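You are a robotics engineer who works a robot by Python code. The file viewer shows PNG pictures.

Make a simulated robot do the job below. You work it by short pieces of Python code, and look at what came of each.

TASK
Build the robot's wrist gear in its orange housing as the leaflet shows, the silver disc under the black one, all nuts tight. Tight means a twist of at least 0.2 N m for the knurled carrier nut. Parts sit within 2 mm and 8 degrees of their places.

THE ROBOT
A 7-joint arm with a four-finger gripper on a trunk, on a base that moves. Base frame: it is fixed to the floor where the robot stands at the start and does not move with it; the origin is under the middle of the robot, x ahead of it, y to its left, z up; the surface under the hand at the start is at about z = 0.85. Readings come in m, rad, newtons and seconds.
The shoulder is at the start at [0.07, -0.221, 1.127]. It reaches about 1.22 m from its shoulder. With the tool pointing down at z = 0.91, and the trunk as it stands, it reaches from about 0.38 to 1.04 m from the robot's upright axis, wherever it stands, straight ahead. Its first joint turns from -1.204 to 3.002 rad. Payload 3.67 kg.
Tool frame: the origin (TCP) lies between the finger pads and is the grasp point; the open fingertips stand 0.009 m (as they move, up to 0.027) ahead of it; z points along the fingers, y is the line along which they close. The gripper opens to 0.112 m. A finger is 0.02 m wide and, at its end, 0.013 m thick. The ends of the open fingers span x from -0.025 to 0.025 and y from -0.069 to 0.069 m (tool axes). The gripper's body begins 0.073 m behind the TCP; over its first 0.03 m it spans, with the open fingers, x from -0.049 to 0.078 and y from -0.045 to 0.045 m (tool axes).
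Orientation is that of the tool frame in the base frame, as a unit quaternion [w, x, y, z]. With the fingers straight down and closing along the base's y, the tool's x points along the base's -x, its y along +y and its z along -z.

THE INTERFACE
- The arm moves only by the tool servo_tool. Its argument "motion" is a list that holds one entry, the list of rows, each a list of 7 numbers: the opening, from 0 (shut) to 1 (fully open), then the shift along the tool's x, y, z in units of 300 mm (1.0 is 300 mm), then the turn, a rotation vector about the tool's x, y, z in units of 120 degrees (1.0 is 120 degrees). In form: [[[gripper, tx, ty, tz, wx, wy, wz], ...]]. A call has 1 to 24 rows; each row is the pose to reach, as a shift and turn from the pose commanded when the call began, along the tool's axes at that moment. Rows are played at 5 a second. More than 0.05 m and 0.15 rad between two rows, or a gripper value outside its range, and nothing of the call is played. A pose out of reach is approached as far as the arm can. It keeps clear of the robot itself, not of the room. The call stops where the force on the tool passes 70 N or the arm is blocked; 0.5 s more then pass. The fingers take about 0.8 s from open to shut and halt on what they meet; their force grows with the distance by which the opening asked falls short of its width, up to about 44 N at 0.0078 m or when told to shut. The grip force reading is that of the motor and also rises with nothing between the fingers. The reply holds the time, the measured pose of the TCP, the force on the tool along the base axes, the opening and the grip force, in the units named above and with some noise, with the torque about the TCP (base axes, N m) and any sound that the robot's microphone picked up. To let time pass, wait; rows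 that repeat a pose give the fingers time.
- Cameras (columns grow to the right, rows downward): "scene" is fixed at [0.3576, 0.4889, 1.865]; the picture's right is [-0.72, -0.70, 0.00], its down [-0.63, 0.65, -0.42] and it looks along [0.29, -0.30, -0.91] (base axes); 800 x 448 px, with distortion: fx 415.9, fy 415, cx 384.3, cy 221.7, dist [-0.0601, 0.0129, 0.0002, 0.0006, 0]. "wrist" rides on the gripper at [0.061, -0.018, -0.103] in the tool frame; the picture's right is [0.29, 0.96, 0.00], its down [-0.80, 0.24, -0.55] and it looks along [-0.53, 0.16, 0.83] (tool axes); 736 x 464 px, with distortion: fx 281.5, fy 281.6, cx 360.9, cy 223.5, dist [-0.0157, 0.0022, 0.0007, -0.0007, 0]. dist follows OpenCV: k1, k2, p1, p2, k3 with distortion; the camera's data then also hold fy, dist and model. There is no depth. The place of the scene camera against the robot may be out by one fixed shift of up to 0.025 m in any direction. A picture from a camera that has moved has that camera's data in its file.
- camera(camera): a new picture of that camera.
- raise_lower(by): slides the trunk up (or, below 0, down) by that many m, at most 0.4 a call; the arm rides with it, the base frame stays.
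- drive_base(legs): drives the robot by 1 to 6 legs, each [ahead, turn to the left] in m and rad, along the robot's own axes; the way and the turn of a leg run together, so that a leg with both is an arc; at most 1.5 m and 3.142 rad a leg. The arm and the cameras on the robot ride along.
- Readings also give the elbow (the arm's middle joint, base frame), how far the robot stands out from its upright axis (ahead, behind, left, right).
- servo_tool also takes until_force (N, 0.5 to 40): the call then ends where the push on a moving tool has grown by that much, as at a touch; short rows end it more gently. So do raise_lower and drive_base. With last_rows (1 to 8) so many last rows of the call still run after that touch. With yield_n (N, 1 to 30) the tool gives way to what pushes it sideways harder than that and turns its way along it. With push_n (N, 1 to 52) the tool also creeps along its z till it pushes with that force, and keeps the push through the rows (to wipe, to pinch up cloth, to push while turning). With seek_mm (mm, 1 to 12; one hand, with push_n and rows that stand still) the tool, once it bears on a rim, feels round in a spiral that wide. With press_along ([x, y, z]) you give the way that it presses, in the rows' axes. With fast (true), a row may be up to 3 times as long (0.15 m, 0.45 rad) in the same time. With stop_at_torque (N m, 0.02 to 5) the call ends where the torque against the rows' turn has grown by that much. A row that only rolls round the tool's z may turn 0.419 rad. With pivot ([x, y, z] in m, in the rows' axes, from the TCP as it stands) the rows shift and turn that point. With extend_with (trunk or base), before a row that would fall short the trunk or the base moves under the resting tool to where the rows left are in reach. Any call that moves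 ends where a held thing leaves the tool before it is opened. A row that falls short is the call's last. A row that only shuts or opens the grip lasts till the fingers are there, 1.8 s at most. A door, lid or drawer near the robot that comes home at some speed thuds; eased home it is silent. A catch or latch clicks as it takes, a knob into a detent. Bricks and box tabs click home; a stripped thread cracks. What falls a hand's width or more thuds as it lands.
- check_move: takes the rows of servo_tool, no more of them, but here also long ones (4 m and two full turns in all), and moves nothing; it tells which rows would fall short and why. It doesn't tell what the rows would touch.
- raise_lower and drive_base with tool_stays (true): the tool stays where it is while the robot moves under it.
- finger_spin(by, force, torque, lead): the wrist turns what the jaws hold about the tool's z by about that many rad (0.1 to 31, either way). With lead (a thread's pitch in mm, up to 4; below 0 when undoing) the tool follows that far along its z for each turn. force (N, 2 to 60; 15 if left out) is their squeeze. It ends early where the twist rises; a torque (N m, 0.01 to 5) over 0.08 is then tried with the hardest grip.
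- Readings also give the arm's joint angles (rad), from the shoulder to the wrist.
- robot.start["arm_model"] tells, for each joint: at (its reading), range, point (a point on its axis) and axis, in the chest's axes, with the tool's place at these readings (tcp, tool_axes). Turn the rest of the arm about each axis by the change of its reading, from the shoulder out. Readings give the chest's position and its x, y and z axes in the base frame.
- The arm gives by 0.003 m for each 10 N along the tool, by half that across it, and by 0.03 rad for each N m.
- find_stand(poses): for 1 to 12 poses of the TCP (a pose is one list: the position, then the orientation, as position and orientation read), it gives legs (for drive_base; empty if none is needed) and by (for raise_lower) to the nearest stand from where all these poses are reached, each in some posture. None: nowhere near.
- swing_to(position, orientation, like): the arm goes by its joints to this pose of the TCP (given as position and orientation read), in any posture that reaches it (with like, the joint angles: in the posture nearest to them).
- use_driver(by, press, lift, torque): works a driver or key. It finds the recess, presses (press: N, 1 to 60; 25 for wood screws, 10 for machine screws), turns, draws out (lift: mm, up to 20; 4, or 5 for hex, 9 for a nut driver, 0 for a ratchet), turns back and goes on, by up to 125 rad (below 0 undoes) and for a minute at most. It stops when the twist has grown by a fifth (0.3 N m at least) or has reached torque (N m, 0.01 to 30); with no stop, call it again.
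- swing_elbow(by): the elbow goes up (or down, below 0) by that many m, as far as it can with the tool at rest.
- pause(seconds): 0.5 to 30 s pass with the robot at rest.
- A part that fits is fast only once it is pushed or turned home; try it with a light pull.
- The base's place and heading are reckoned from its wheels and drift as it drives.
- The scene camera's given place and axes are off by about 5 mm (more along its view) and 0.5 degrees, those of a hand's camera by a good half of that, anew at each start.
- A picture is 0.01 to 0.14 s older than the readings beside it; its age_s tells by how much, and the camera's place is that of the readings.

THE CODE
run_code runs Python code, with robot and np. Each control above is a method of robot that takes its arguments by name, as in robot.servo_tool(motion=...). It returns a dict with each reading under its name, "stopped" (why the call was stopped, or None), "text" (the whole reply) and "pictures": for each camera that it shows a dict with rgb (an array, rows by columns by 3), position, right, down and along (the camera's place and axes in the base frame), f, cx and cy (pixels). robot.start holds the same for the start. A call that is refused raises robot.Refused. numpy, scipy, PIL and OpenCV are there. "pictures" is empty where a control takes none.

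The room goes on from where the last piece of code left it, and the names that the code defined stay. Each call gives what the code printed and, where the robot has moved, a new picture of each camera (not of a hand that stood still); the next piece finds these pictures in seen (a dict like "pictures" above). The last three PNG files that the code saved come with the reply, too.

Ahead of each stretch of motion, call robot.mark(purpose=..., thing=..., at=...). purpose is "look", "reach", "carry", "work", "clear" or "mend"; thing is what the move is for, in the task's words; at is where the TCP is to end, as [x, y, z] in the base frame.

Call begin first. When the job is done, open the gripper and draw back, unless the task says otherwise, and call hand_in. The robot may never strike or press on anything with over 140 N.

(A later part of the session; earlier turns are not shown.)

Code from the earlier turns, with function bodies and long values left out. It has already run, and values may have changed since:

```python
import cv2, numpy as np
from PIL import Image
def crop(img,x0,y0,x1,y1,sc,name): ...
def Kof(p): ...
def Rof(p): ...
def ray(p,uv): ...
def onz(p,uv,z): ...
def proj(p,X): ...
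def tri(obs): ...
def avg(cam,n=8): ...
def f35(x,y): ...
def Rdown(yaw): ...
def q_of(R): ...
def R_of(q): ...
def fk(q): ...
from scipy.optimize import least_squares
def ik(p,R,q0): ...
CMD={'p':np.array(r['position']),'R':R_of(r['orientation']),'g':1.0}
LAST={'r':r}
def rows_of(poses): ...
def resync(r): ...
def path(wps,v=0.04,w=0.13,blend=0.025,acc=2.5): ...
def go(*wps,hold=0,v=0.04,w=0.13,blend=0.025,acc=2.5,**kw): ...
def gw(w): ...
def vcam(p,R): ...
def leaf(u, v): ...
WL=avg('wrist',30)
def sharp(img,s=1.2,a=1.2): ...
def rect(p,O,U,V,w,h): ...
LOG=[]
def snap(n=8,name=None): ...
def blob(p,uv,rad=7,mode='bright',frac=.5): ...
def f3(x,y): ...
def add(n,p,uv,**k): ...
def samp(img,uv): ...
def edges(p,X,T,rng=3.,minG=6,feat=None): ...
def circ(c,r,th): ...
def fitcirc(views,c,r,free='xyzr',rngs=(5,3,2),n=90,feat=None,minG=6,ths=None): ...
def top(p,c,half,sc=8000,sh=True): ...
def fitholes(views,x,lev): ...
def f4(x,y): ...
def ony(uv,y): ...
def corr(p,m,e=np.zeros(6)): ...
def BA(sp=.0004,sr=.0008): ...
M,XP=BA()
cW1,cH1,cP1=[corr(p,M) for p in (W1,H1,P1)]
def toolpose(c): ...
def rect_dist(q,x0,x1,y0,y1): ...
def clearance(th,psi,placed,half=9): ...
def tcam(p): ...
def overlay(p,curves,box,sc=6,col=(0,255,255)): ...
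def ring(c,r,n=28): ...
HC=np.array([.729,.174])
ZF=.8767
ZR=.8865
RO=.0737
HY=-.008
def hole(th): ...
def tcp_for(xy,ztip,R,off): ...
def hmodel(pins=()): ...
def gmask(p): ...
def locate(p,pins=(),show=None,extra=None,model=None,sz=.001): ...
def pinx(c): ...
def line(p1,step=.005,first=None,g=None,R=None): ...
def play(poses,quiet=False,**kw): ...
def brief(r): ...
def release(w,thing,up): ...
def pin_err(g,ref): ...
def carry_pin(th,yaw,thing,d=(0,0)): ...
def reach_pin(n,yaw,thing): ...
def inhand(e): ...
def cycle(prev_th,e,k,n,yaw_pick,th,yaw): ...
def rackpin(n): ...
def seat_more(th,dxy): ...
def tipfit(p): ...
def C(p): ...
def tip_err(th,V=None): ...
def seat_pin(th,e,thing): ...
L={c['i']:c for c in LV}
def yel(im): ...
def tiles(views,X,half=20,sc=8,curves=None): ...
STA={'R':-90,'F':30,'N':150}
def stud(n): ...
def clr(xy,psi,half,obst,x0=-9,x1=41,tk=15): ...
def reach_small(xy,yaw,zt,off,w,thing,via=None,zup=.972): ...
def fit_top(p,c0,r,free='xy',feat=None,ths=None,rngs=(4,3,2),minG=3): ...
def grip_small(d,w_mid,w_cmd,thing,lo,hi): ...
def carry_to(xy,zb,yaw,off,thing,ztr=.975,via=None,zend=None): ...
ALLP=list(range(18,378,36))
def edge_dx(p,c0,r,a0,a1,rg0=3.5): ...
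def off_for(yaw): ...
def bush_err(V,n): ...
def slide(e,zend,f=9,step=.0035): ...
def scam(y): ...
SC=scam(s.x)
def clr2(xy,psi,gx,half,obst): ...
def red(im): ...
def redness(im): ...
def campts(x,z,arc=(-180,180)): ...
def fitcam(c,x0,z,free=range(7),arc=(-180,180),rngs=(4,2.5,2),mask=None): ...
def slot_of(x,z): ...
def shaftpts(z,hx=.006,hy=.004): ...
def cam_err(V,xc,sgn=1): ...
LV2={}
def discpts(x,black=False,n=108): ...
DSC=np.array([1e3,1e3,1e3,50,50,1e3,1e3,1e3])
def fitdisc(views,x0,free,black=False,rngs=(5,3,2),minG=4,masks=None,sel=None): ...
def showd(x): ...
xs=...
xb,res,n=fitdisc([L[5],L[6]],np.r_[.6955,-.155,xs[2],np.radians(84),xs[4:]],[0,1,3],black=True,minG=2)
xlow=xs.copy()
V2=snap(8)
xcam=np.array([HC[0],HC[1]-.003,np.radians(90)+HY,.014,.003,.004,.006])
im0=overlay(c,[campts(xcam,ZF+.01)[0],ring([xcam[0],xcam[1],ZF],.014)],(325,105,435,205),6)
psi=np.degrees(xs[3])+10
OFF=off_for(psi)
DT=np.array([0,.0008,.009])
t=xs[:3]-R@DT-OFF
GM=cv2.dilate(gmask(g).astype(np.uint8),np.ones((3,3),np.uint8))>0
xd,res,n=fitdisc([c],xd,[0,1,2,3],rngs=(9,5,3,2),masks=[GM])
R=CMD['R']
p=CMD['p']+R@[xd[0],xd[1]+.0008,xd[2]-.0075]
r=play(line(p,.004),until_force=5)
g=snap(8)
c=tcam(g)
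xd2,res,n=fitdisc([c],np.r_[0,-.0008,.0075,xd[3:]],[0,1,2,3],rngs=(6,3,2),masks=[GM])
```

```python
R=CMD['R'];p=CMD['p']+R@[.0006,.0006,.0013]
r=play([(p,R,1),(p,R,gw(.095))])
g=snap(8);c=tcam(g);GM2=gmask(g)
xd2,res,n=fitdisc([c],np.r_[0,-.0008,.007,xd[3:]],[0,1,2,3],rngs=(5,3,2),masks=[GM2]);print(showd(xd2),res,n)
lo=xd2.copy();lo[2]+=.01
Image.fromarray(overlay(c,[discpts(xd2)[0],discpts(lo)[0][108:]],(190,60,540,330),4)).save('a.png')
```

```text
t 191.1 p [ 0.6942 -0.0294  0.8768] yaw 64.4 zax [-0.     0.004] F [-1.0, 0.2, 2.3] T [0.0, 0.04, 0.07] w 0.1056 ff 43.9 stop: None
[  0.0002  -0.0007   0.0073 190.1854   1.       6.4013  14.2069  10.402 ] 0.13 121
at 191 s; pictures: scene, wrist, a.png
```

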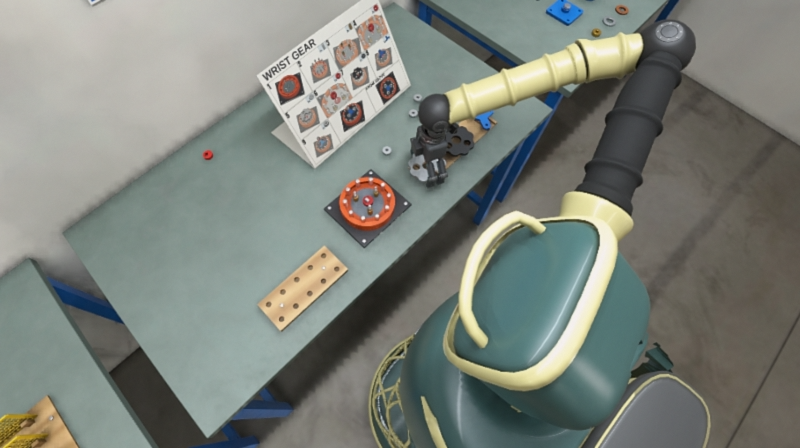

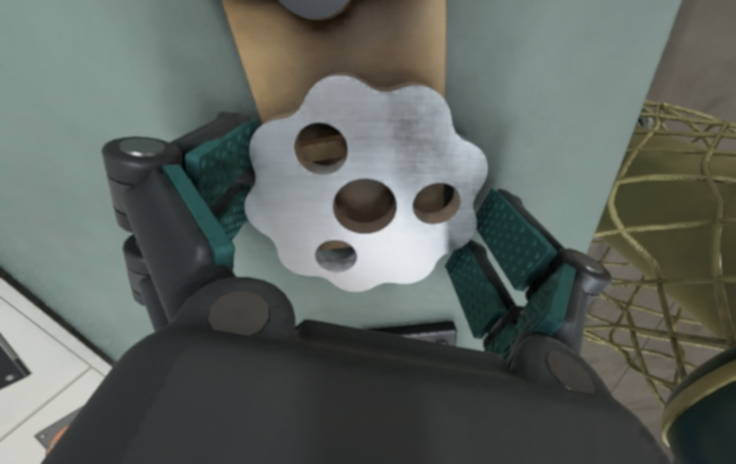

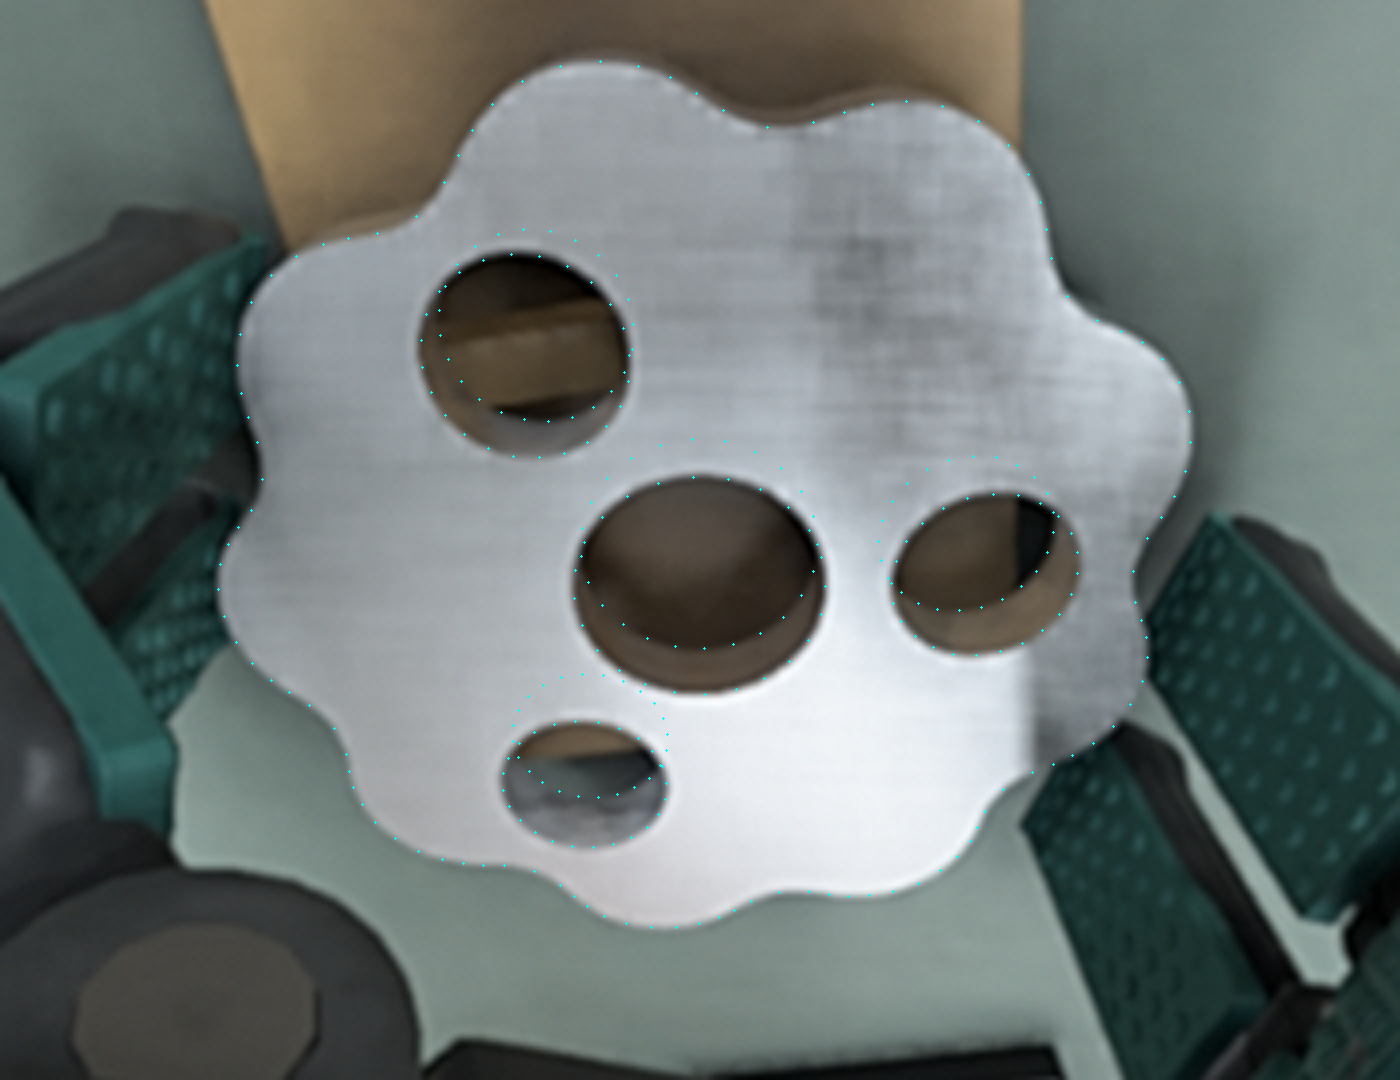

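```python
psi=30+np.degrees(HY)-180+np.degrees(xd2[3]);print(psi)
OFF=off_for(psi)
def ecc(s): return HC+s*.003*np.array([-np.sin(HY),np.cos(HY)])
def carry_disc(xd,s,psi,thing,zb=.925):
    R=Rdown(np.radians(psi));hov=np.r_[ecc(s),zb]-R@(xd[:3]+[0,0,.01])-OFF
    robot.mark(purpose='carry',thing=thing,at=(hov-[0,0,.025]).tolist())
    p=CMD['p'];R0=CMD['R']
    r=go((p+[0,0,.02],R0,None),(np.r_[p[:2],.958],R0,None),(np.r_[hov[:2],.962],R,None),(hov,R,None),v=.022,blend=.018,acc=4,hold=1);assert not r['stopped']
    return snap(12)
V=carry_disc(xd2,-1,psi,'silver disc')
xh,res,n=fitdisc([tcam(V)],xd2,[0,1,2,3],rngs=(3,2),masks=[GM2]);print(showd(xh),res,n)
c=C(V)
Image.fromarray(overlay(c,[ring(np.r_[HC,ZR],RO,120)]+[ring(np.r_[stud(n),.919],.0032) for n in STA]+[ring(np.r_[hole(t),.9045],.0048) for t in ALLP],(150,0,580,330),3.5)).save('a.png')
```

```text
39.72632576672646
t 195.3 p [0.7272 0.1729 0.939 ] yaw 39.9 zax [0.001 0.004] F [-0.3, 1.2, -4.5] T [0.01, -0.02, -0.01] w 0.1056 ff 43.6 stop: None
[  0.0002  -0.0006   0.0074 190.302    1.       6.4013  14.2069  10.402 ] 0.22 111
at 195 s; pictures: scene, wrist, a.png
```

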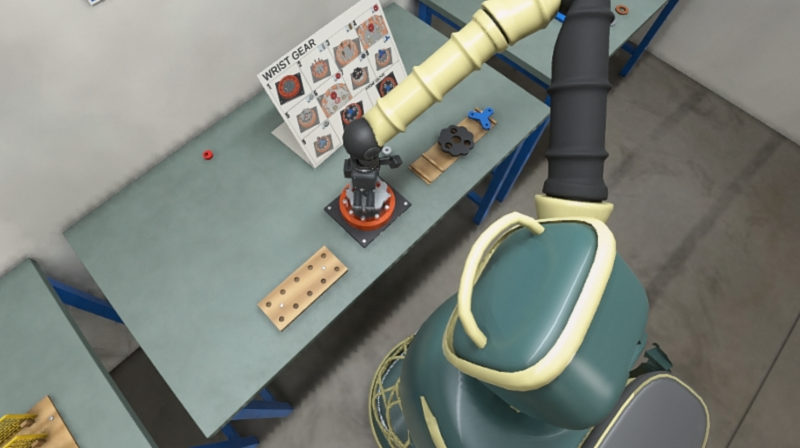

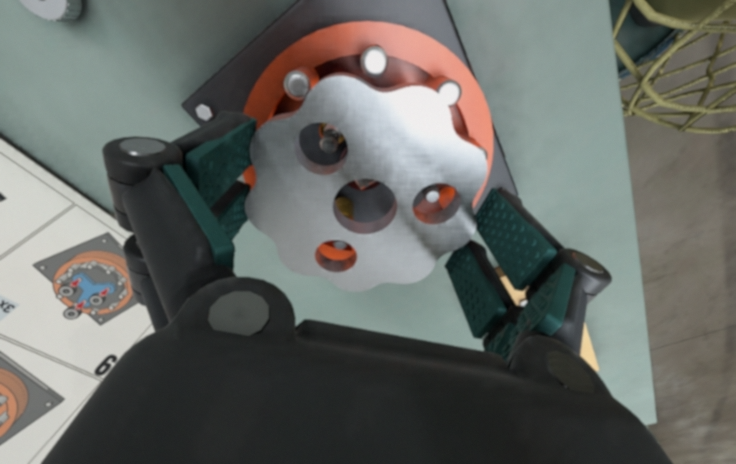

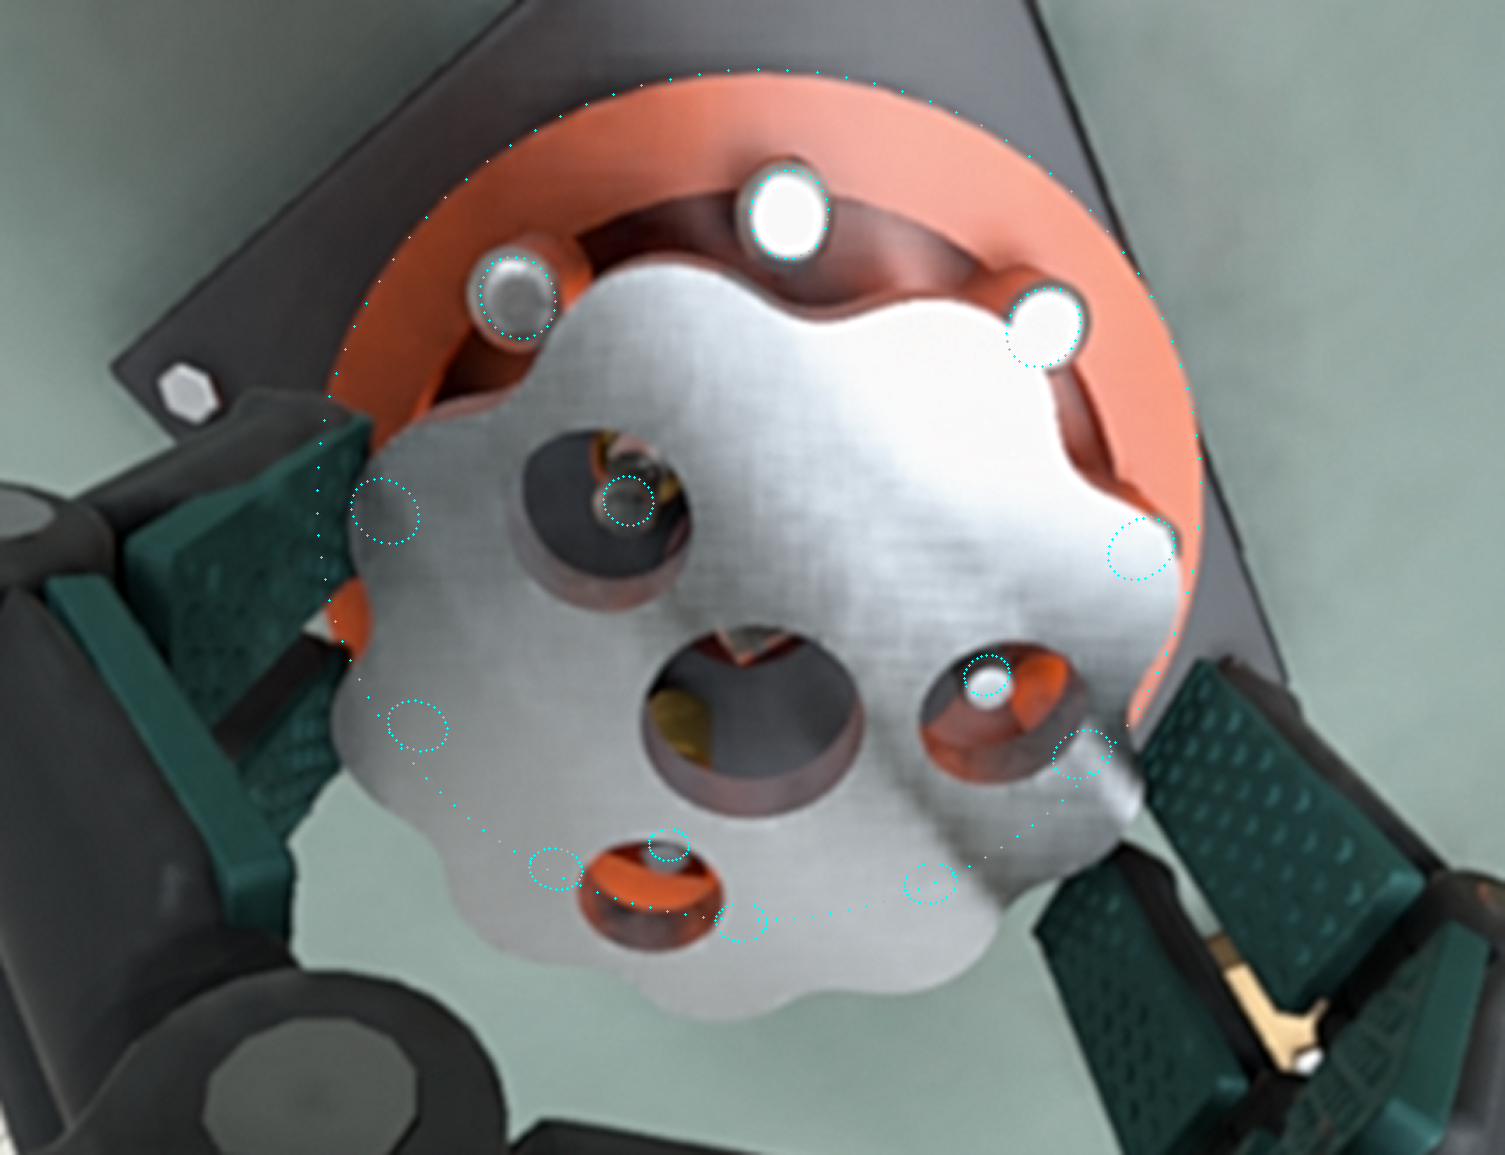

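```python
def locate_rim(V,xh,black=False,extra_pts=(),dz0=-.003):
    c=C(V);tc=tcam(V)
    dm=np.zeros((464,736),np.uint8);cv2.fillPoly(dm,[proj(tc,discpts(xh,black)[0][:108]).round().astype(np.int32)],1)
    lo=xh.copy();lo[2]+=.01;cv2.fillPoly(dm,[proj(tc,discpts(lo,black)[0][:108]).round().astype(np.int32)],1)
    m=(cv2.dilate(dm,np.ones((7,7),np.uint8))>0)|GM2
    X,T=circ(np.r_[HC,ZR],RO,np.linspace(0,2*np.pi,240,endpoint=False));d=np.array([0,0,dz0])
    for rg in (5,3,2):
        e_,n,ok=edges(c,X-d,T,rg,5,feat=lambda im:im[...,0]-im[...,2]*.8)
        ui=np.clip(e_.round().astype(int),0,[735,463]);ok&=~m[ui[:,1],ui[:,0]]
        f=lambda y:np.r_[((proj(c,X-y/1000)-e_)*n).sum(1)[ok],(y[2]/1000-dz0)/.002*.3,np.ravel([(proj(c,P-y/1000)-u)*1.5 for P,u in extra_pts])]
        s=least_squares(f,d*1000,loss='cauchy',f_scale=.4);d=s.x/1000
    c['position']=c['position']+d;c['fit']=(d*1000,int(ok.sum()),round(float(np.median(abs(s.fun))),2));return c
def disc_err(c,xh,s,black=False):
    tp,tR=toolpose(c);ctr=tp+tR@(xh[:3]+[0,0,.01]);u=tR@[np.cos(xh[3]),np.sin(xh[3]),0]
    da=(np.degrees(np.arctan2(u[1],u[0])-HY)-30+60)%120-60
    e=np.r_[ctr[:2]-ecc(s),ctr[2]];print(c['fit'],'xy err',e[:2]*1000,'bottom z %.4f'%e[2],'dang %.2f'%da,'tool z %.4f'%tp[2]);return e,da
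c=locate_rim(V,xh);e,da=disc_err(c,xh,-1)
print([proj(c,np.r_[stud(n),.919]).round(1) for n in STA])
Image.fromarray(overlay(c,[ring(np.r_[HC,ZR],RO,120)]+[ring(np.r_[stud(n),.919],.0032) for n in STA]+[ring(np.r_[hole(t),.9045],.0048) for t in ALLP[5:8]],(230,10,510,270),5.5)).save('a.png')
```

```text
(array([-0.5591, -0.2595, -2.3645]), 84, 0.08) xy err [-0.5399 -0.0929] bottom z 0.9225 dang 0.06 tool z 0.9399
[array([327.9, 145.6]), array([339.9, 244.3]), array([431.7, 195.7])]
at 195 s; pictures: a.png
```

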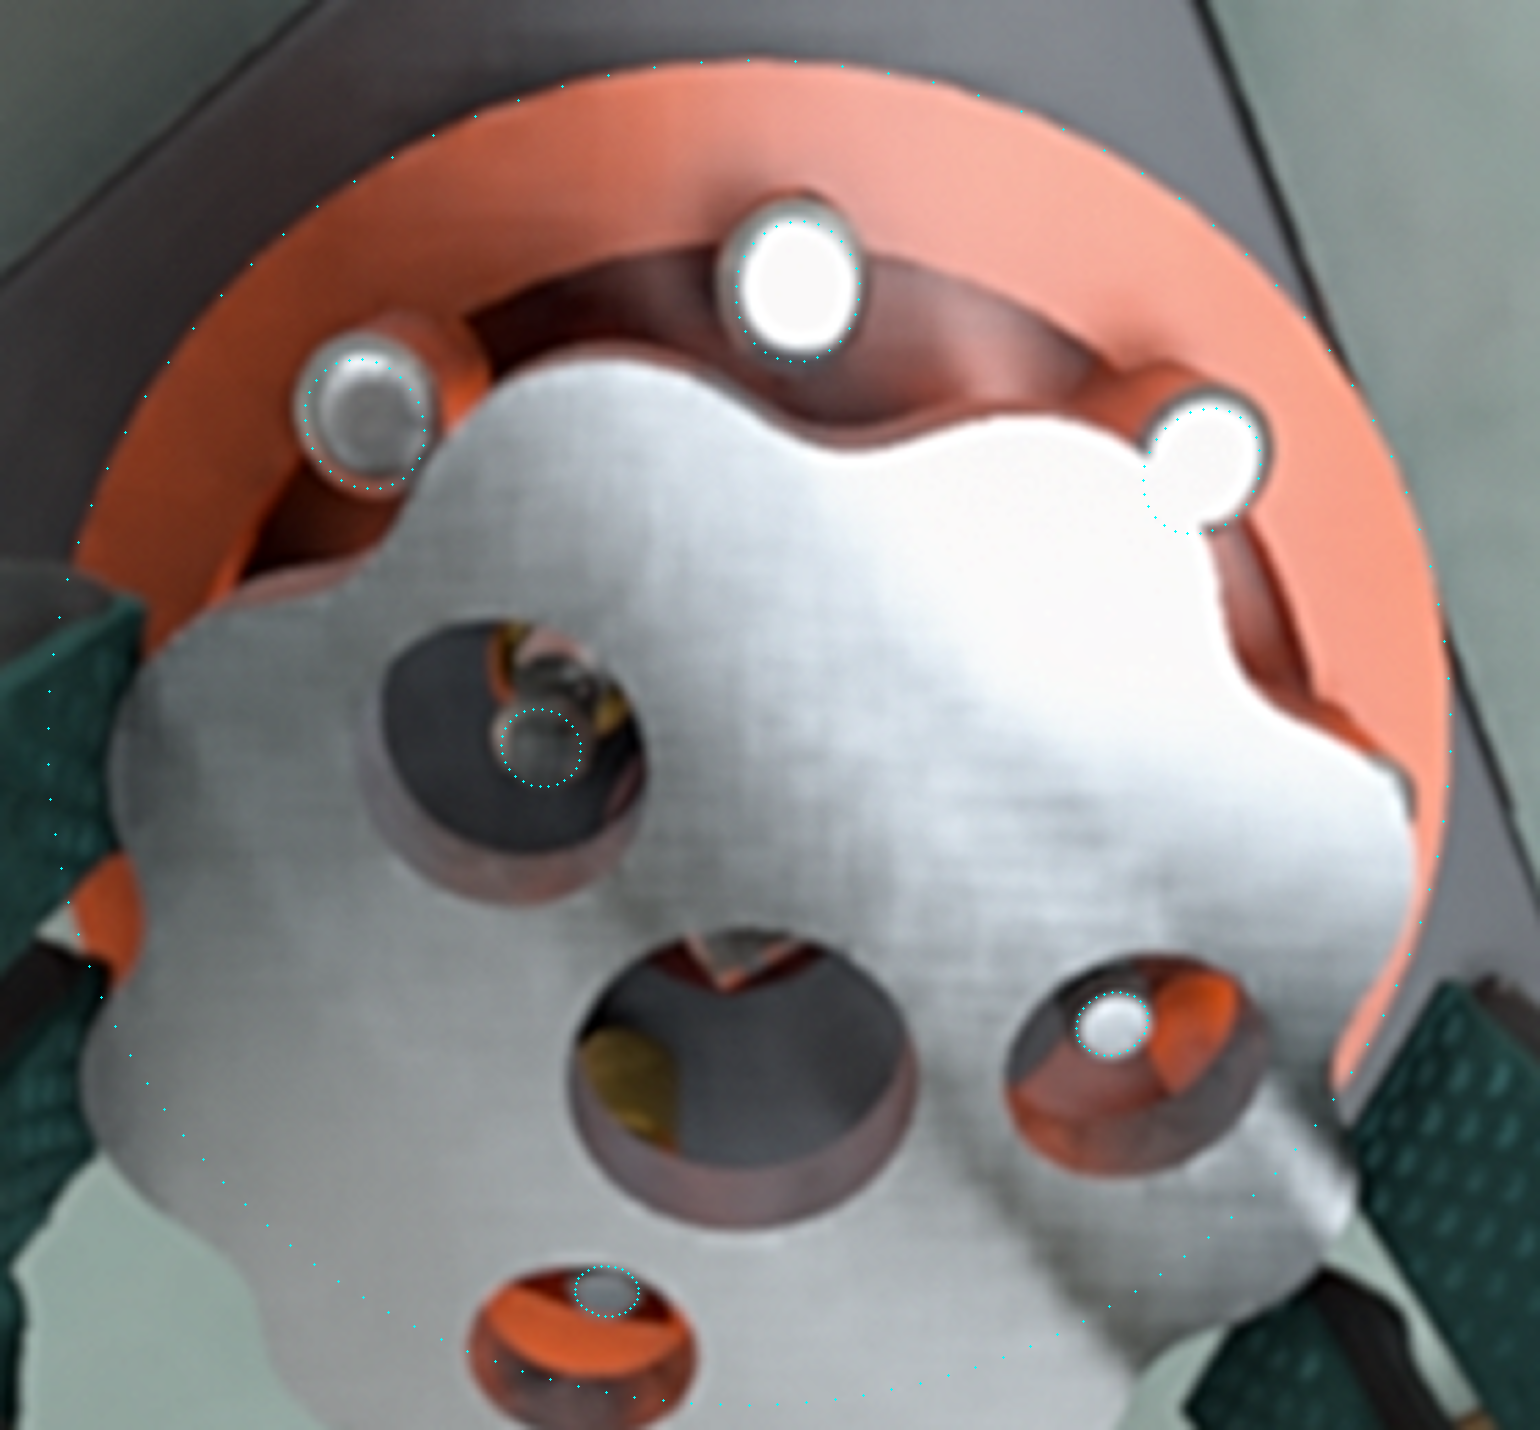

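```python
z0=CMD['p'][2]
r=slide(e,z0-(e[2]-.8965),f=5,step=.0025)
V2=snap(10)
xh2,res,n=fitdisc([tcam(V2)],xh,[0,1,2,3],rngs=(3,2),masks=[GM2]);print(showd(xh2),res,n)
c=locate_rim(V2,xh2,dz0=-.001);e2,da=disc_err(c,xh2,-1)
Image.fromarray(overlay(c,[ring(np.r_[HC,ZR],RO,120)]+[ring(np.r_[stud(n),.919],.0032) for n in STA],(200,10,540,310),4.5)).save('a.png')
```

```text
t 197.8 p [0.7278 0.1724 0.9219] yaw 39.9 zax [0.001 0.004] F [0.2, -0.5, -4.2] T [-0.06, -0.02, 0.02] w 0.1056 ff 44.3 stop: stopped in row 10: the force on the tool changed by as much as was ask
[  0.0002  -0.0007   0.0072 190.2619   1.       6.4013  14.2069  10.402 ] 0.2 112
(array([-0.7835, -0.2229, -1.7304]), 90, 0.07) xy err [-0.1731 -0.0945] bottom z 0.9032 dang 0.11 tool z 0.9205
at 198 s; pictures: scene, wrist, a.png
```

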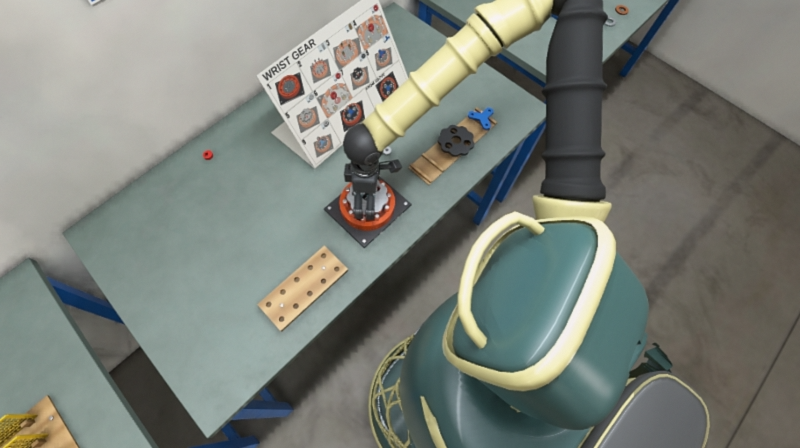

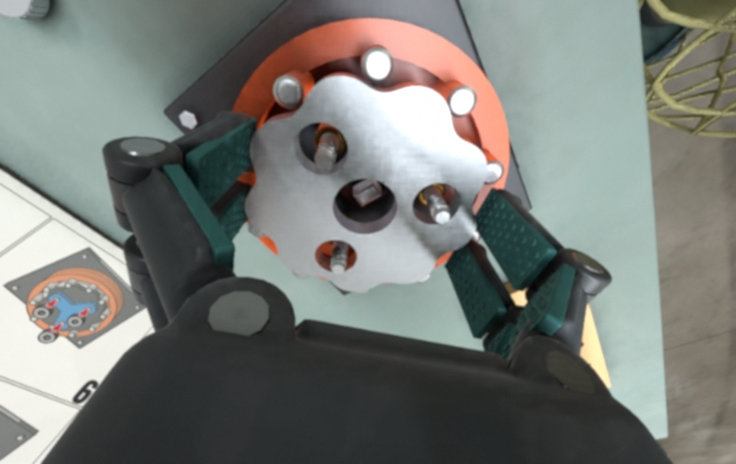

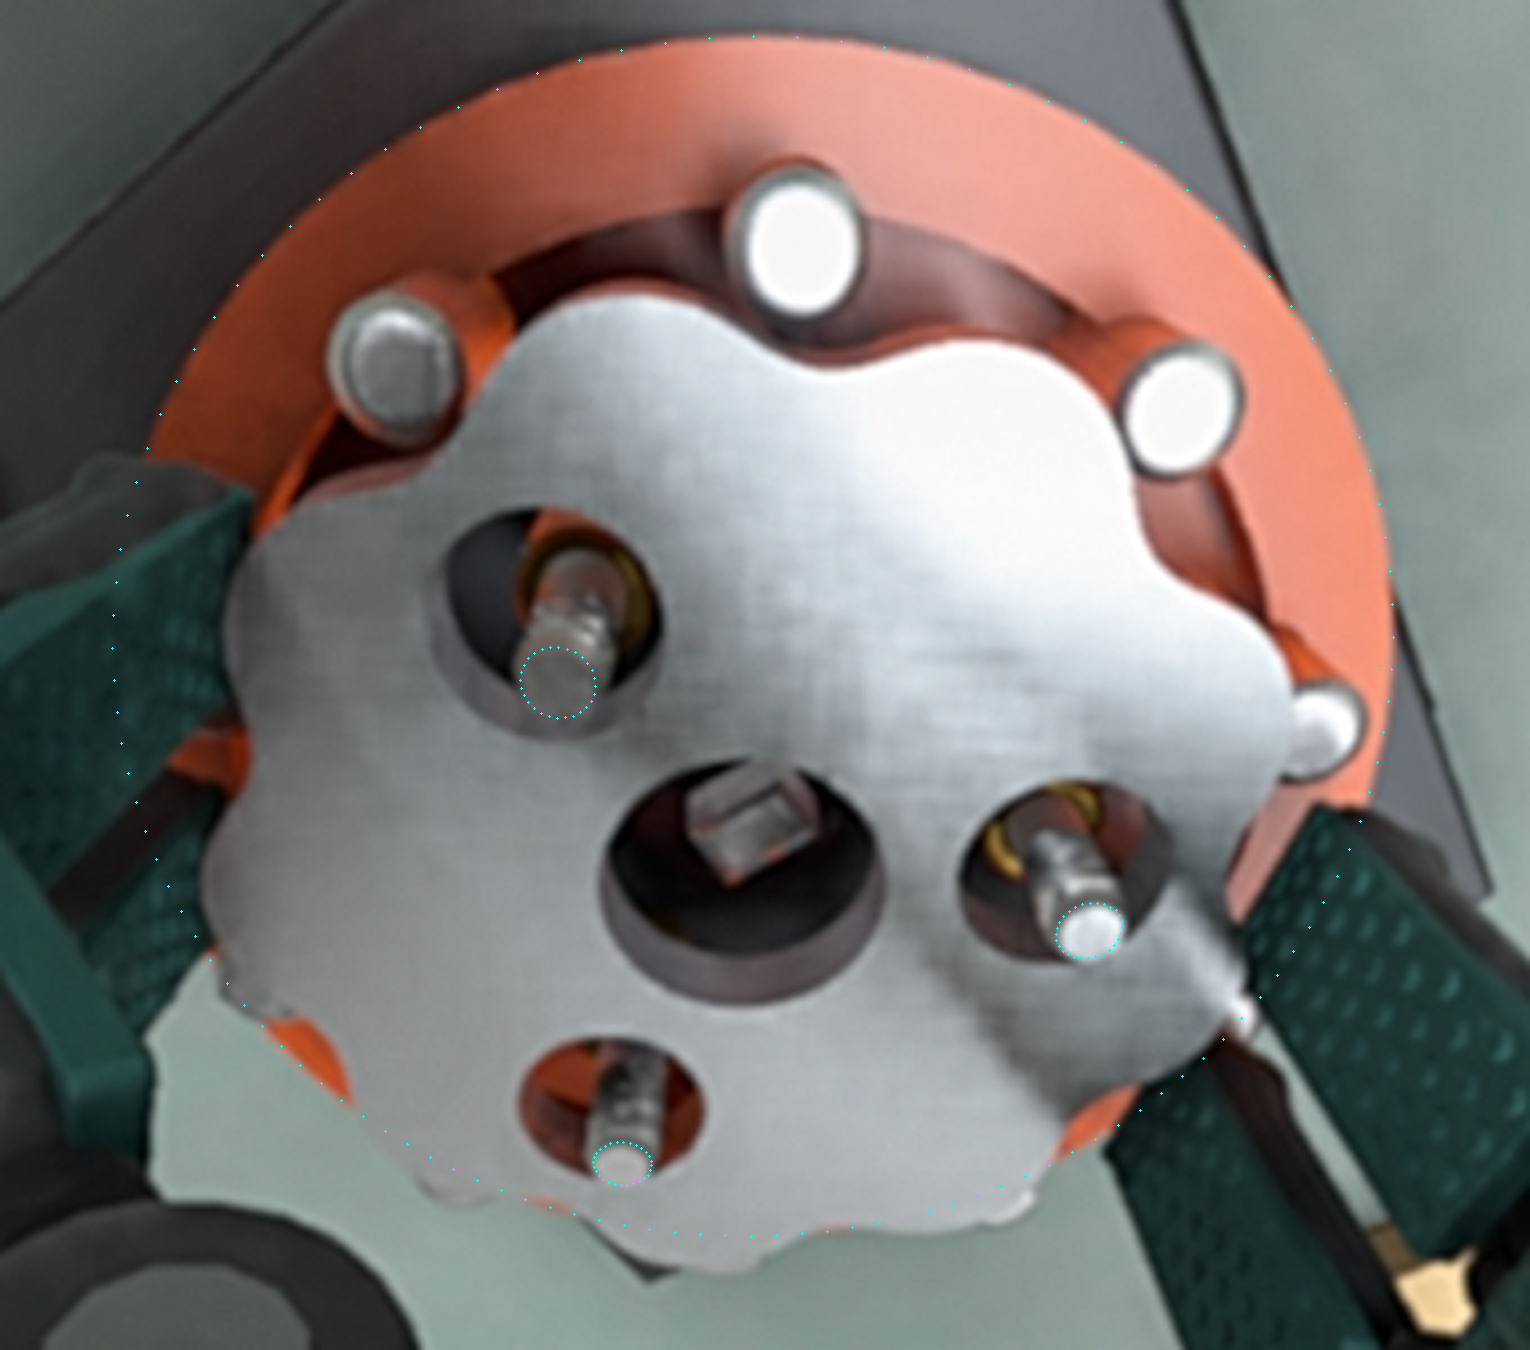

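```python
tc=tcam(V2)
def ony2(uv,y):
    d=ray(tc,uv)[0];return tc['position']+d*(y-tc['position'][1])/d[1]
print('R pad tip',ony2((200+1318/4.5-.4,10+803/4.5-.4),.0528),'L pad tip',ony2((200+252/4.5-.4,10+487/4.5-.4),-.0528))
# pin top heights from several located views
vs=[LV2[i] for i in (37,39,42,43,46,47,51,52)]
for t in ALLP:
    obs=[]
    for c_ in vs:
        u=proj(c_,np.r_[hole(t),.905])
        if 12<u[1]<450 and not gmask(c_)[int(u[1]),int(u[0])]:
            obs.append(c_)
    x,res,n=fitcirc(obs,np.r_[hole(t),.9035],.006,free='xyz',rngs=(3,2),n=36,feat=lambda im:im[...,0]-im[...,2]*.9,minG=8)
    print(t,len(obs),((x[:2]-hole(t))*1000).round(1),'z %.4f'%x[2],round(res,2))
```

```text
R pad tip [0.024  0.0528 0.012 ] L pad tip [ 0.0243 -0.0528  0.0128]
18 5 [ 0.6 -0.4] z 0.9029 0.19
54 4 [ 0.6 -0.2] z 0.9030 0.14
90 4 [ 0.4 -0.2] z 0.9029 0.21
126 7 [0.3 0. ] z 0.9030 0.16
162 6 [-0.1 -0. ] z 0.9030 0.19
198 4 [-0.3 -0.1] z 0.9031 0.17
234 6 [-0.  -0.3] z 0.9029 0.15
270 5 [-0.5 -0.1] z 0.9029 0.24
306 4 [ 0.3 -0.2] z 0.9032 0.2
342 4 [-0. -0.] z 0.9028 0.13
at 198 s; pictures: none, as the robot has not moved
```

```python
robot.mark(purpose='work',thing='silver disc',at=(CMD['p']-[0,0,.0025]).tolist())
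p=CMD['p']-[0,0,.0025]
r=play(line(p,.0013)+[(p,CMD['R'],CMD['g'])]*2)
V2=snap(10)
xh2,res,n=fitdisc([tcam(V2)],xh,[0,1,2,3],rngs=(3,2),masks=[GM2]);print(showd(xh2),res,n)
c=locate_rim(V2,xh2,dz0=-.001);e2,da=disc_err(c,xh2,-1)
```

```text
t 198.7 p [0.7292 0.1741 0.9208] yaw 39.8 zax [0.003 0.003] F [-0.1, 0.7, 4.0] T [-0.21, -0.14, -0.12] w 0.1056 ff 43.7 stop: None
    mean force: [-0.69, -0.01, 2.71]
[  0.0002  -0.0007   0.0073 190.2586   1.       6.4013  14.2069  10.402 ] 0.21 113
(array([-0.2507, -0.3232,  0.5693]), 90, 0.08) xy err [ 0.3951 -0.1862] bottom z 0.9030 dang -0.01 tool z 0.9203
at 199 s; pictures: scene, wrist
```

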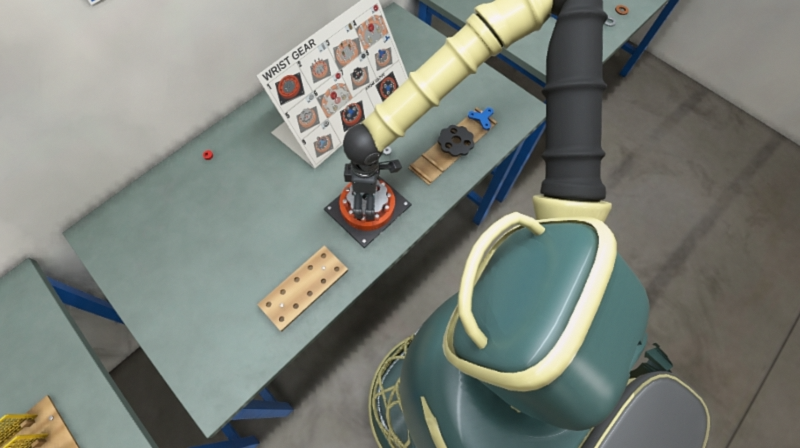

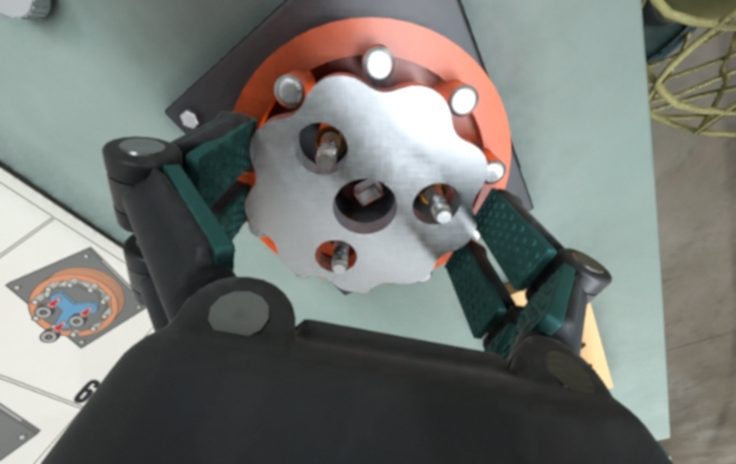

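```python
p=CMD['p']+[0,0,.0017]
robot.mark(purpose='clear',thing='silver disc',at=p.tolist())
r=play([(p,CMD['R'],CMD['g']),(p,CMD['R'],CMD['g']),(p,CMD['R'],1)])
V2=snap(10)
c=locate_rim(V2,xh2*[1,1,0,1,1,1,1,1]+[0,0,.03,0,0,0,0,0],dz0=0);print(c['fit'])
xw=np.r_[ecc(-1),ZF+.01,np.radians(30)+HY,1.004,xs[5:]]
Image.fromarray(overlay(c,[ring(np.r_[HC,ZR],RO,120),discpts(xw)[0]],(200,10,540,310),4.5)).save('a.png')
```

```text
t 199.6 p [0.729  0.1739 0.9205] yaw 39.8 zax [0.002 0.001] F [0.0, -0.1, -0.3] T [0.0, -0.01, -0.02] w 0.1123 ff 0.0 stop: None
    mean force: [0.14, -0.01, -0.47]
(array([-0.4643, -0.4868, -1.4128]), 135, 0.1)
at 200 s; pictures: scene, wrist, a.png
```

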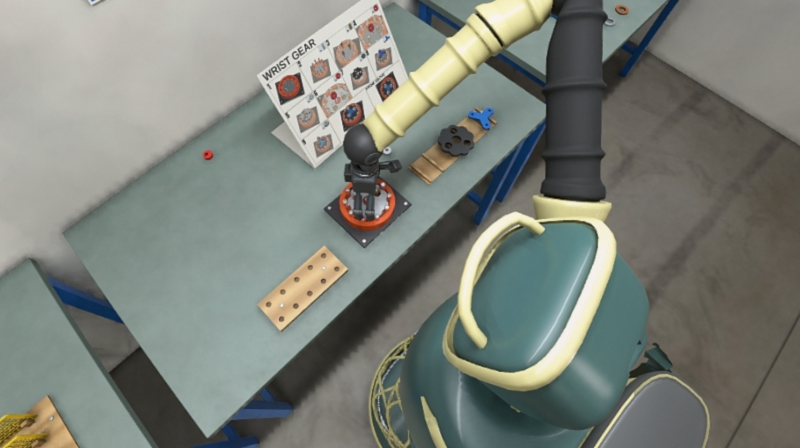

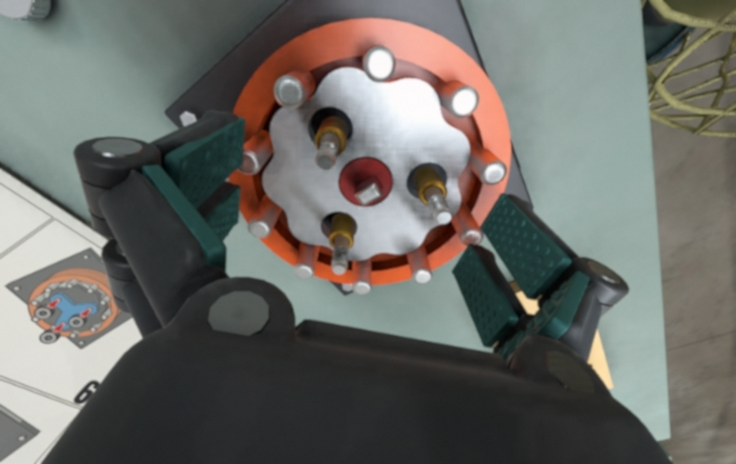

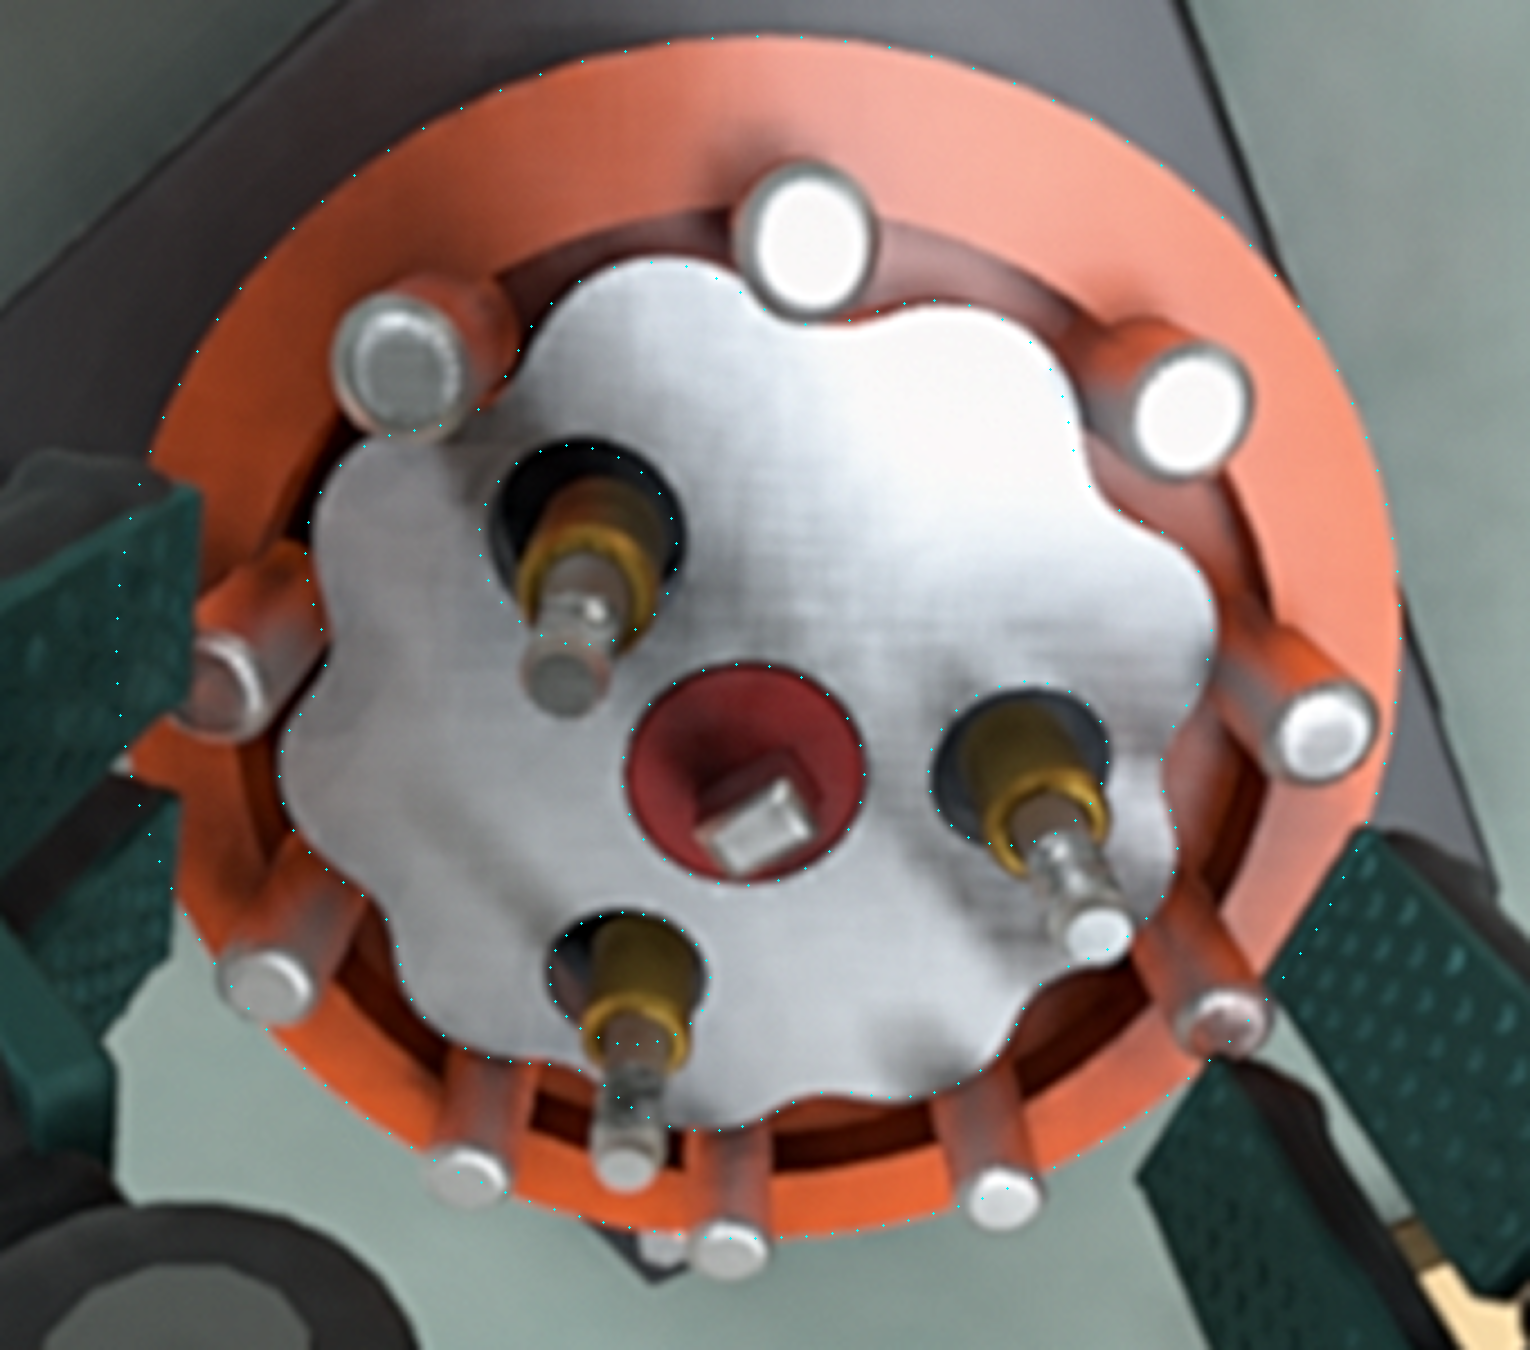

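```python
c2=np.array([1.1848,.385,.856])
OFF=off_for(20);v17=C(LOG[17])
S2=dict(SC);S2['rgb']=avg('scene',16)['rgb']
Image.fromarray(np.hstack([top(c_,c2,.03,8000) for c_ in (cW1,S2,v17)])).save('a.png')
print(LAST['r']['joint angles'],LAST['r']['elbow'])
```

```text
[2.374, 0.693, 0.667, 2.32, -1.293, -0.963, 0.574] [0.5736, -0.1977, 1.4063]
at 200 s; pictures: a.png
```

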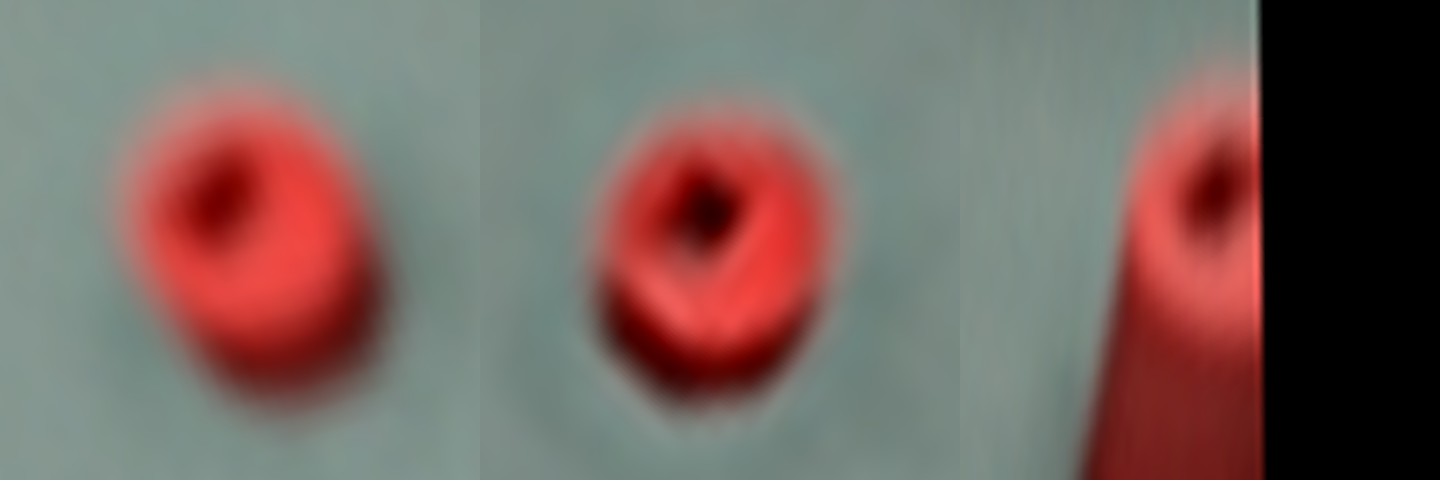

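```python
print(tri([(corr(WL,M),np.array((657,376))),(SC,np.array((256.1,74.4)))]))
CT=np.array([.018,0,.019]);psi=168;R=Rdown(np.radians(psi));OFF=off_for(psi)
t=np.r_[1.186,.386,.858]-R@CT-OFF
wps=[(np.r_[CMD['p'][:2],.975],None,1),(np.r_[.93,.39,.985],Rdown(np.radians(110)),gw(.07)),(np.r_[t[:2]-[.02,0],.97],R,gw(.046)),(t+[0,0,.035],R,None)]
ps=path(wps,v=.038,blend=.05,acc=3);print(len(ps),robot.check_move(motion=[rows_of(ps[1::2][:23]+[(t,R,gw(.046))])])['text'])
robot.mark(purpose='reach',thing='red cam 2',at=t.tolist())
r=play(ps+[ps[-1]]);print(r['elbow'])
g=snap(10);crop(sharp(g['rgb']),310,80,440,200,7,'a.png')
```

```text
(array([1.0739, 0.1995, 1.1164]), [array([-1.,  1.]), array([0.2, 0.6])])
24 every row is in reach
t 205.1 p [1.1657 0.3915 0.9115] yaw 168.3 zax [0.    0.004] F [0.1, -0.2, 0.2] T [-0.04, 0.0, 0.04] w 0.0458 ff 0.1 stop: None
    mean force: [0.08, 0.23, 0.52]
[0.783, 0.1092, 1.2023]
at 205 s; pictures: scene, wrist, a.png
```

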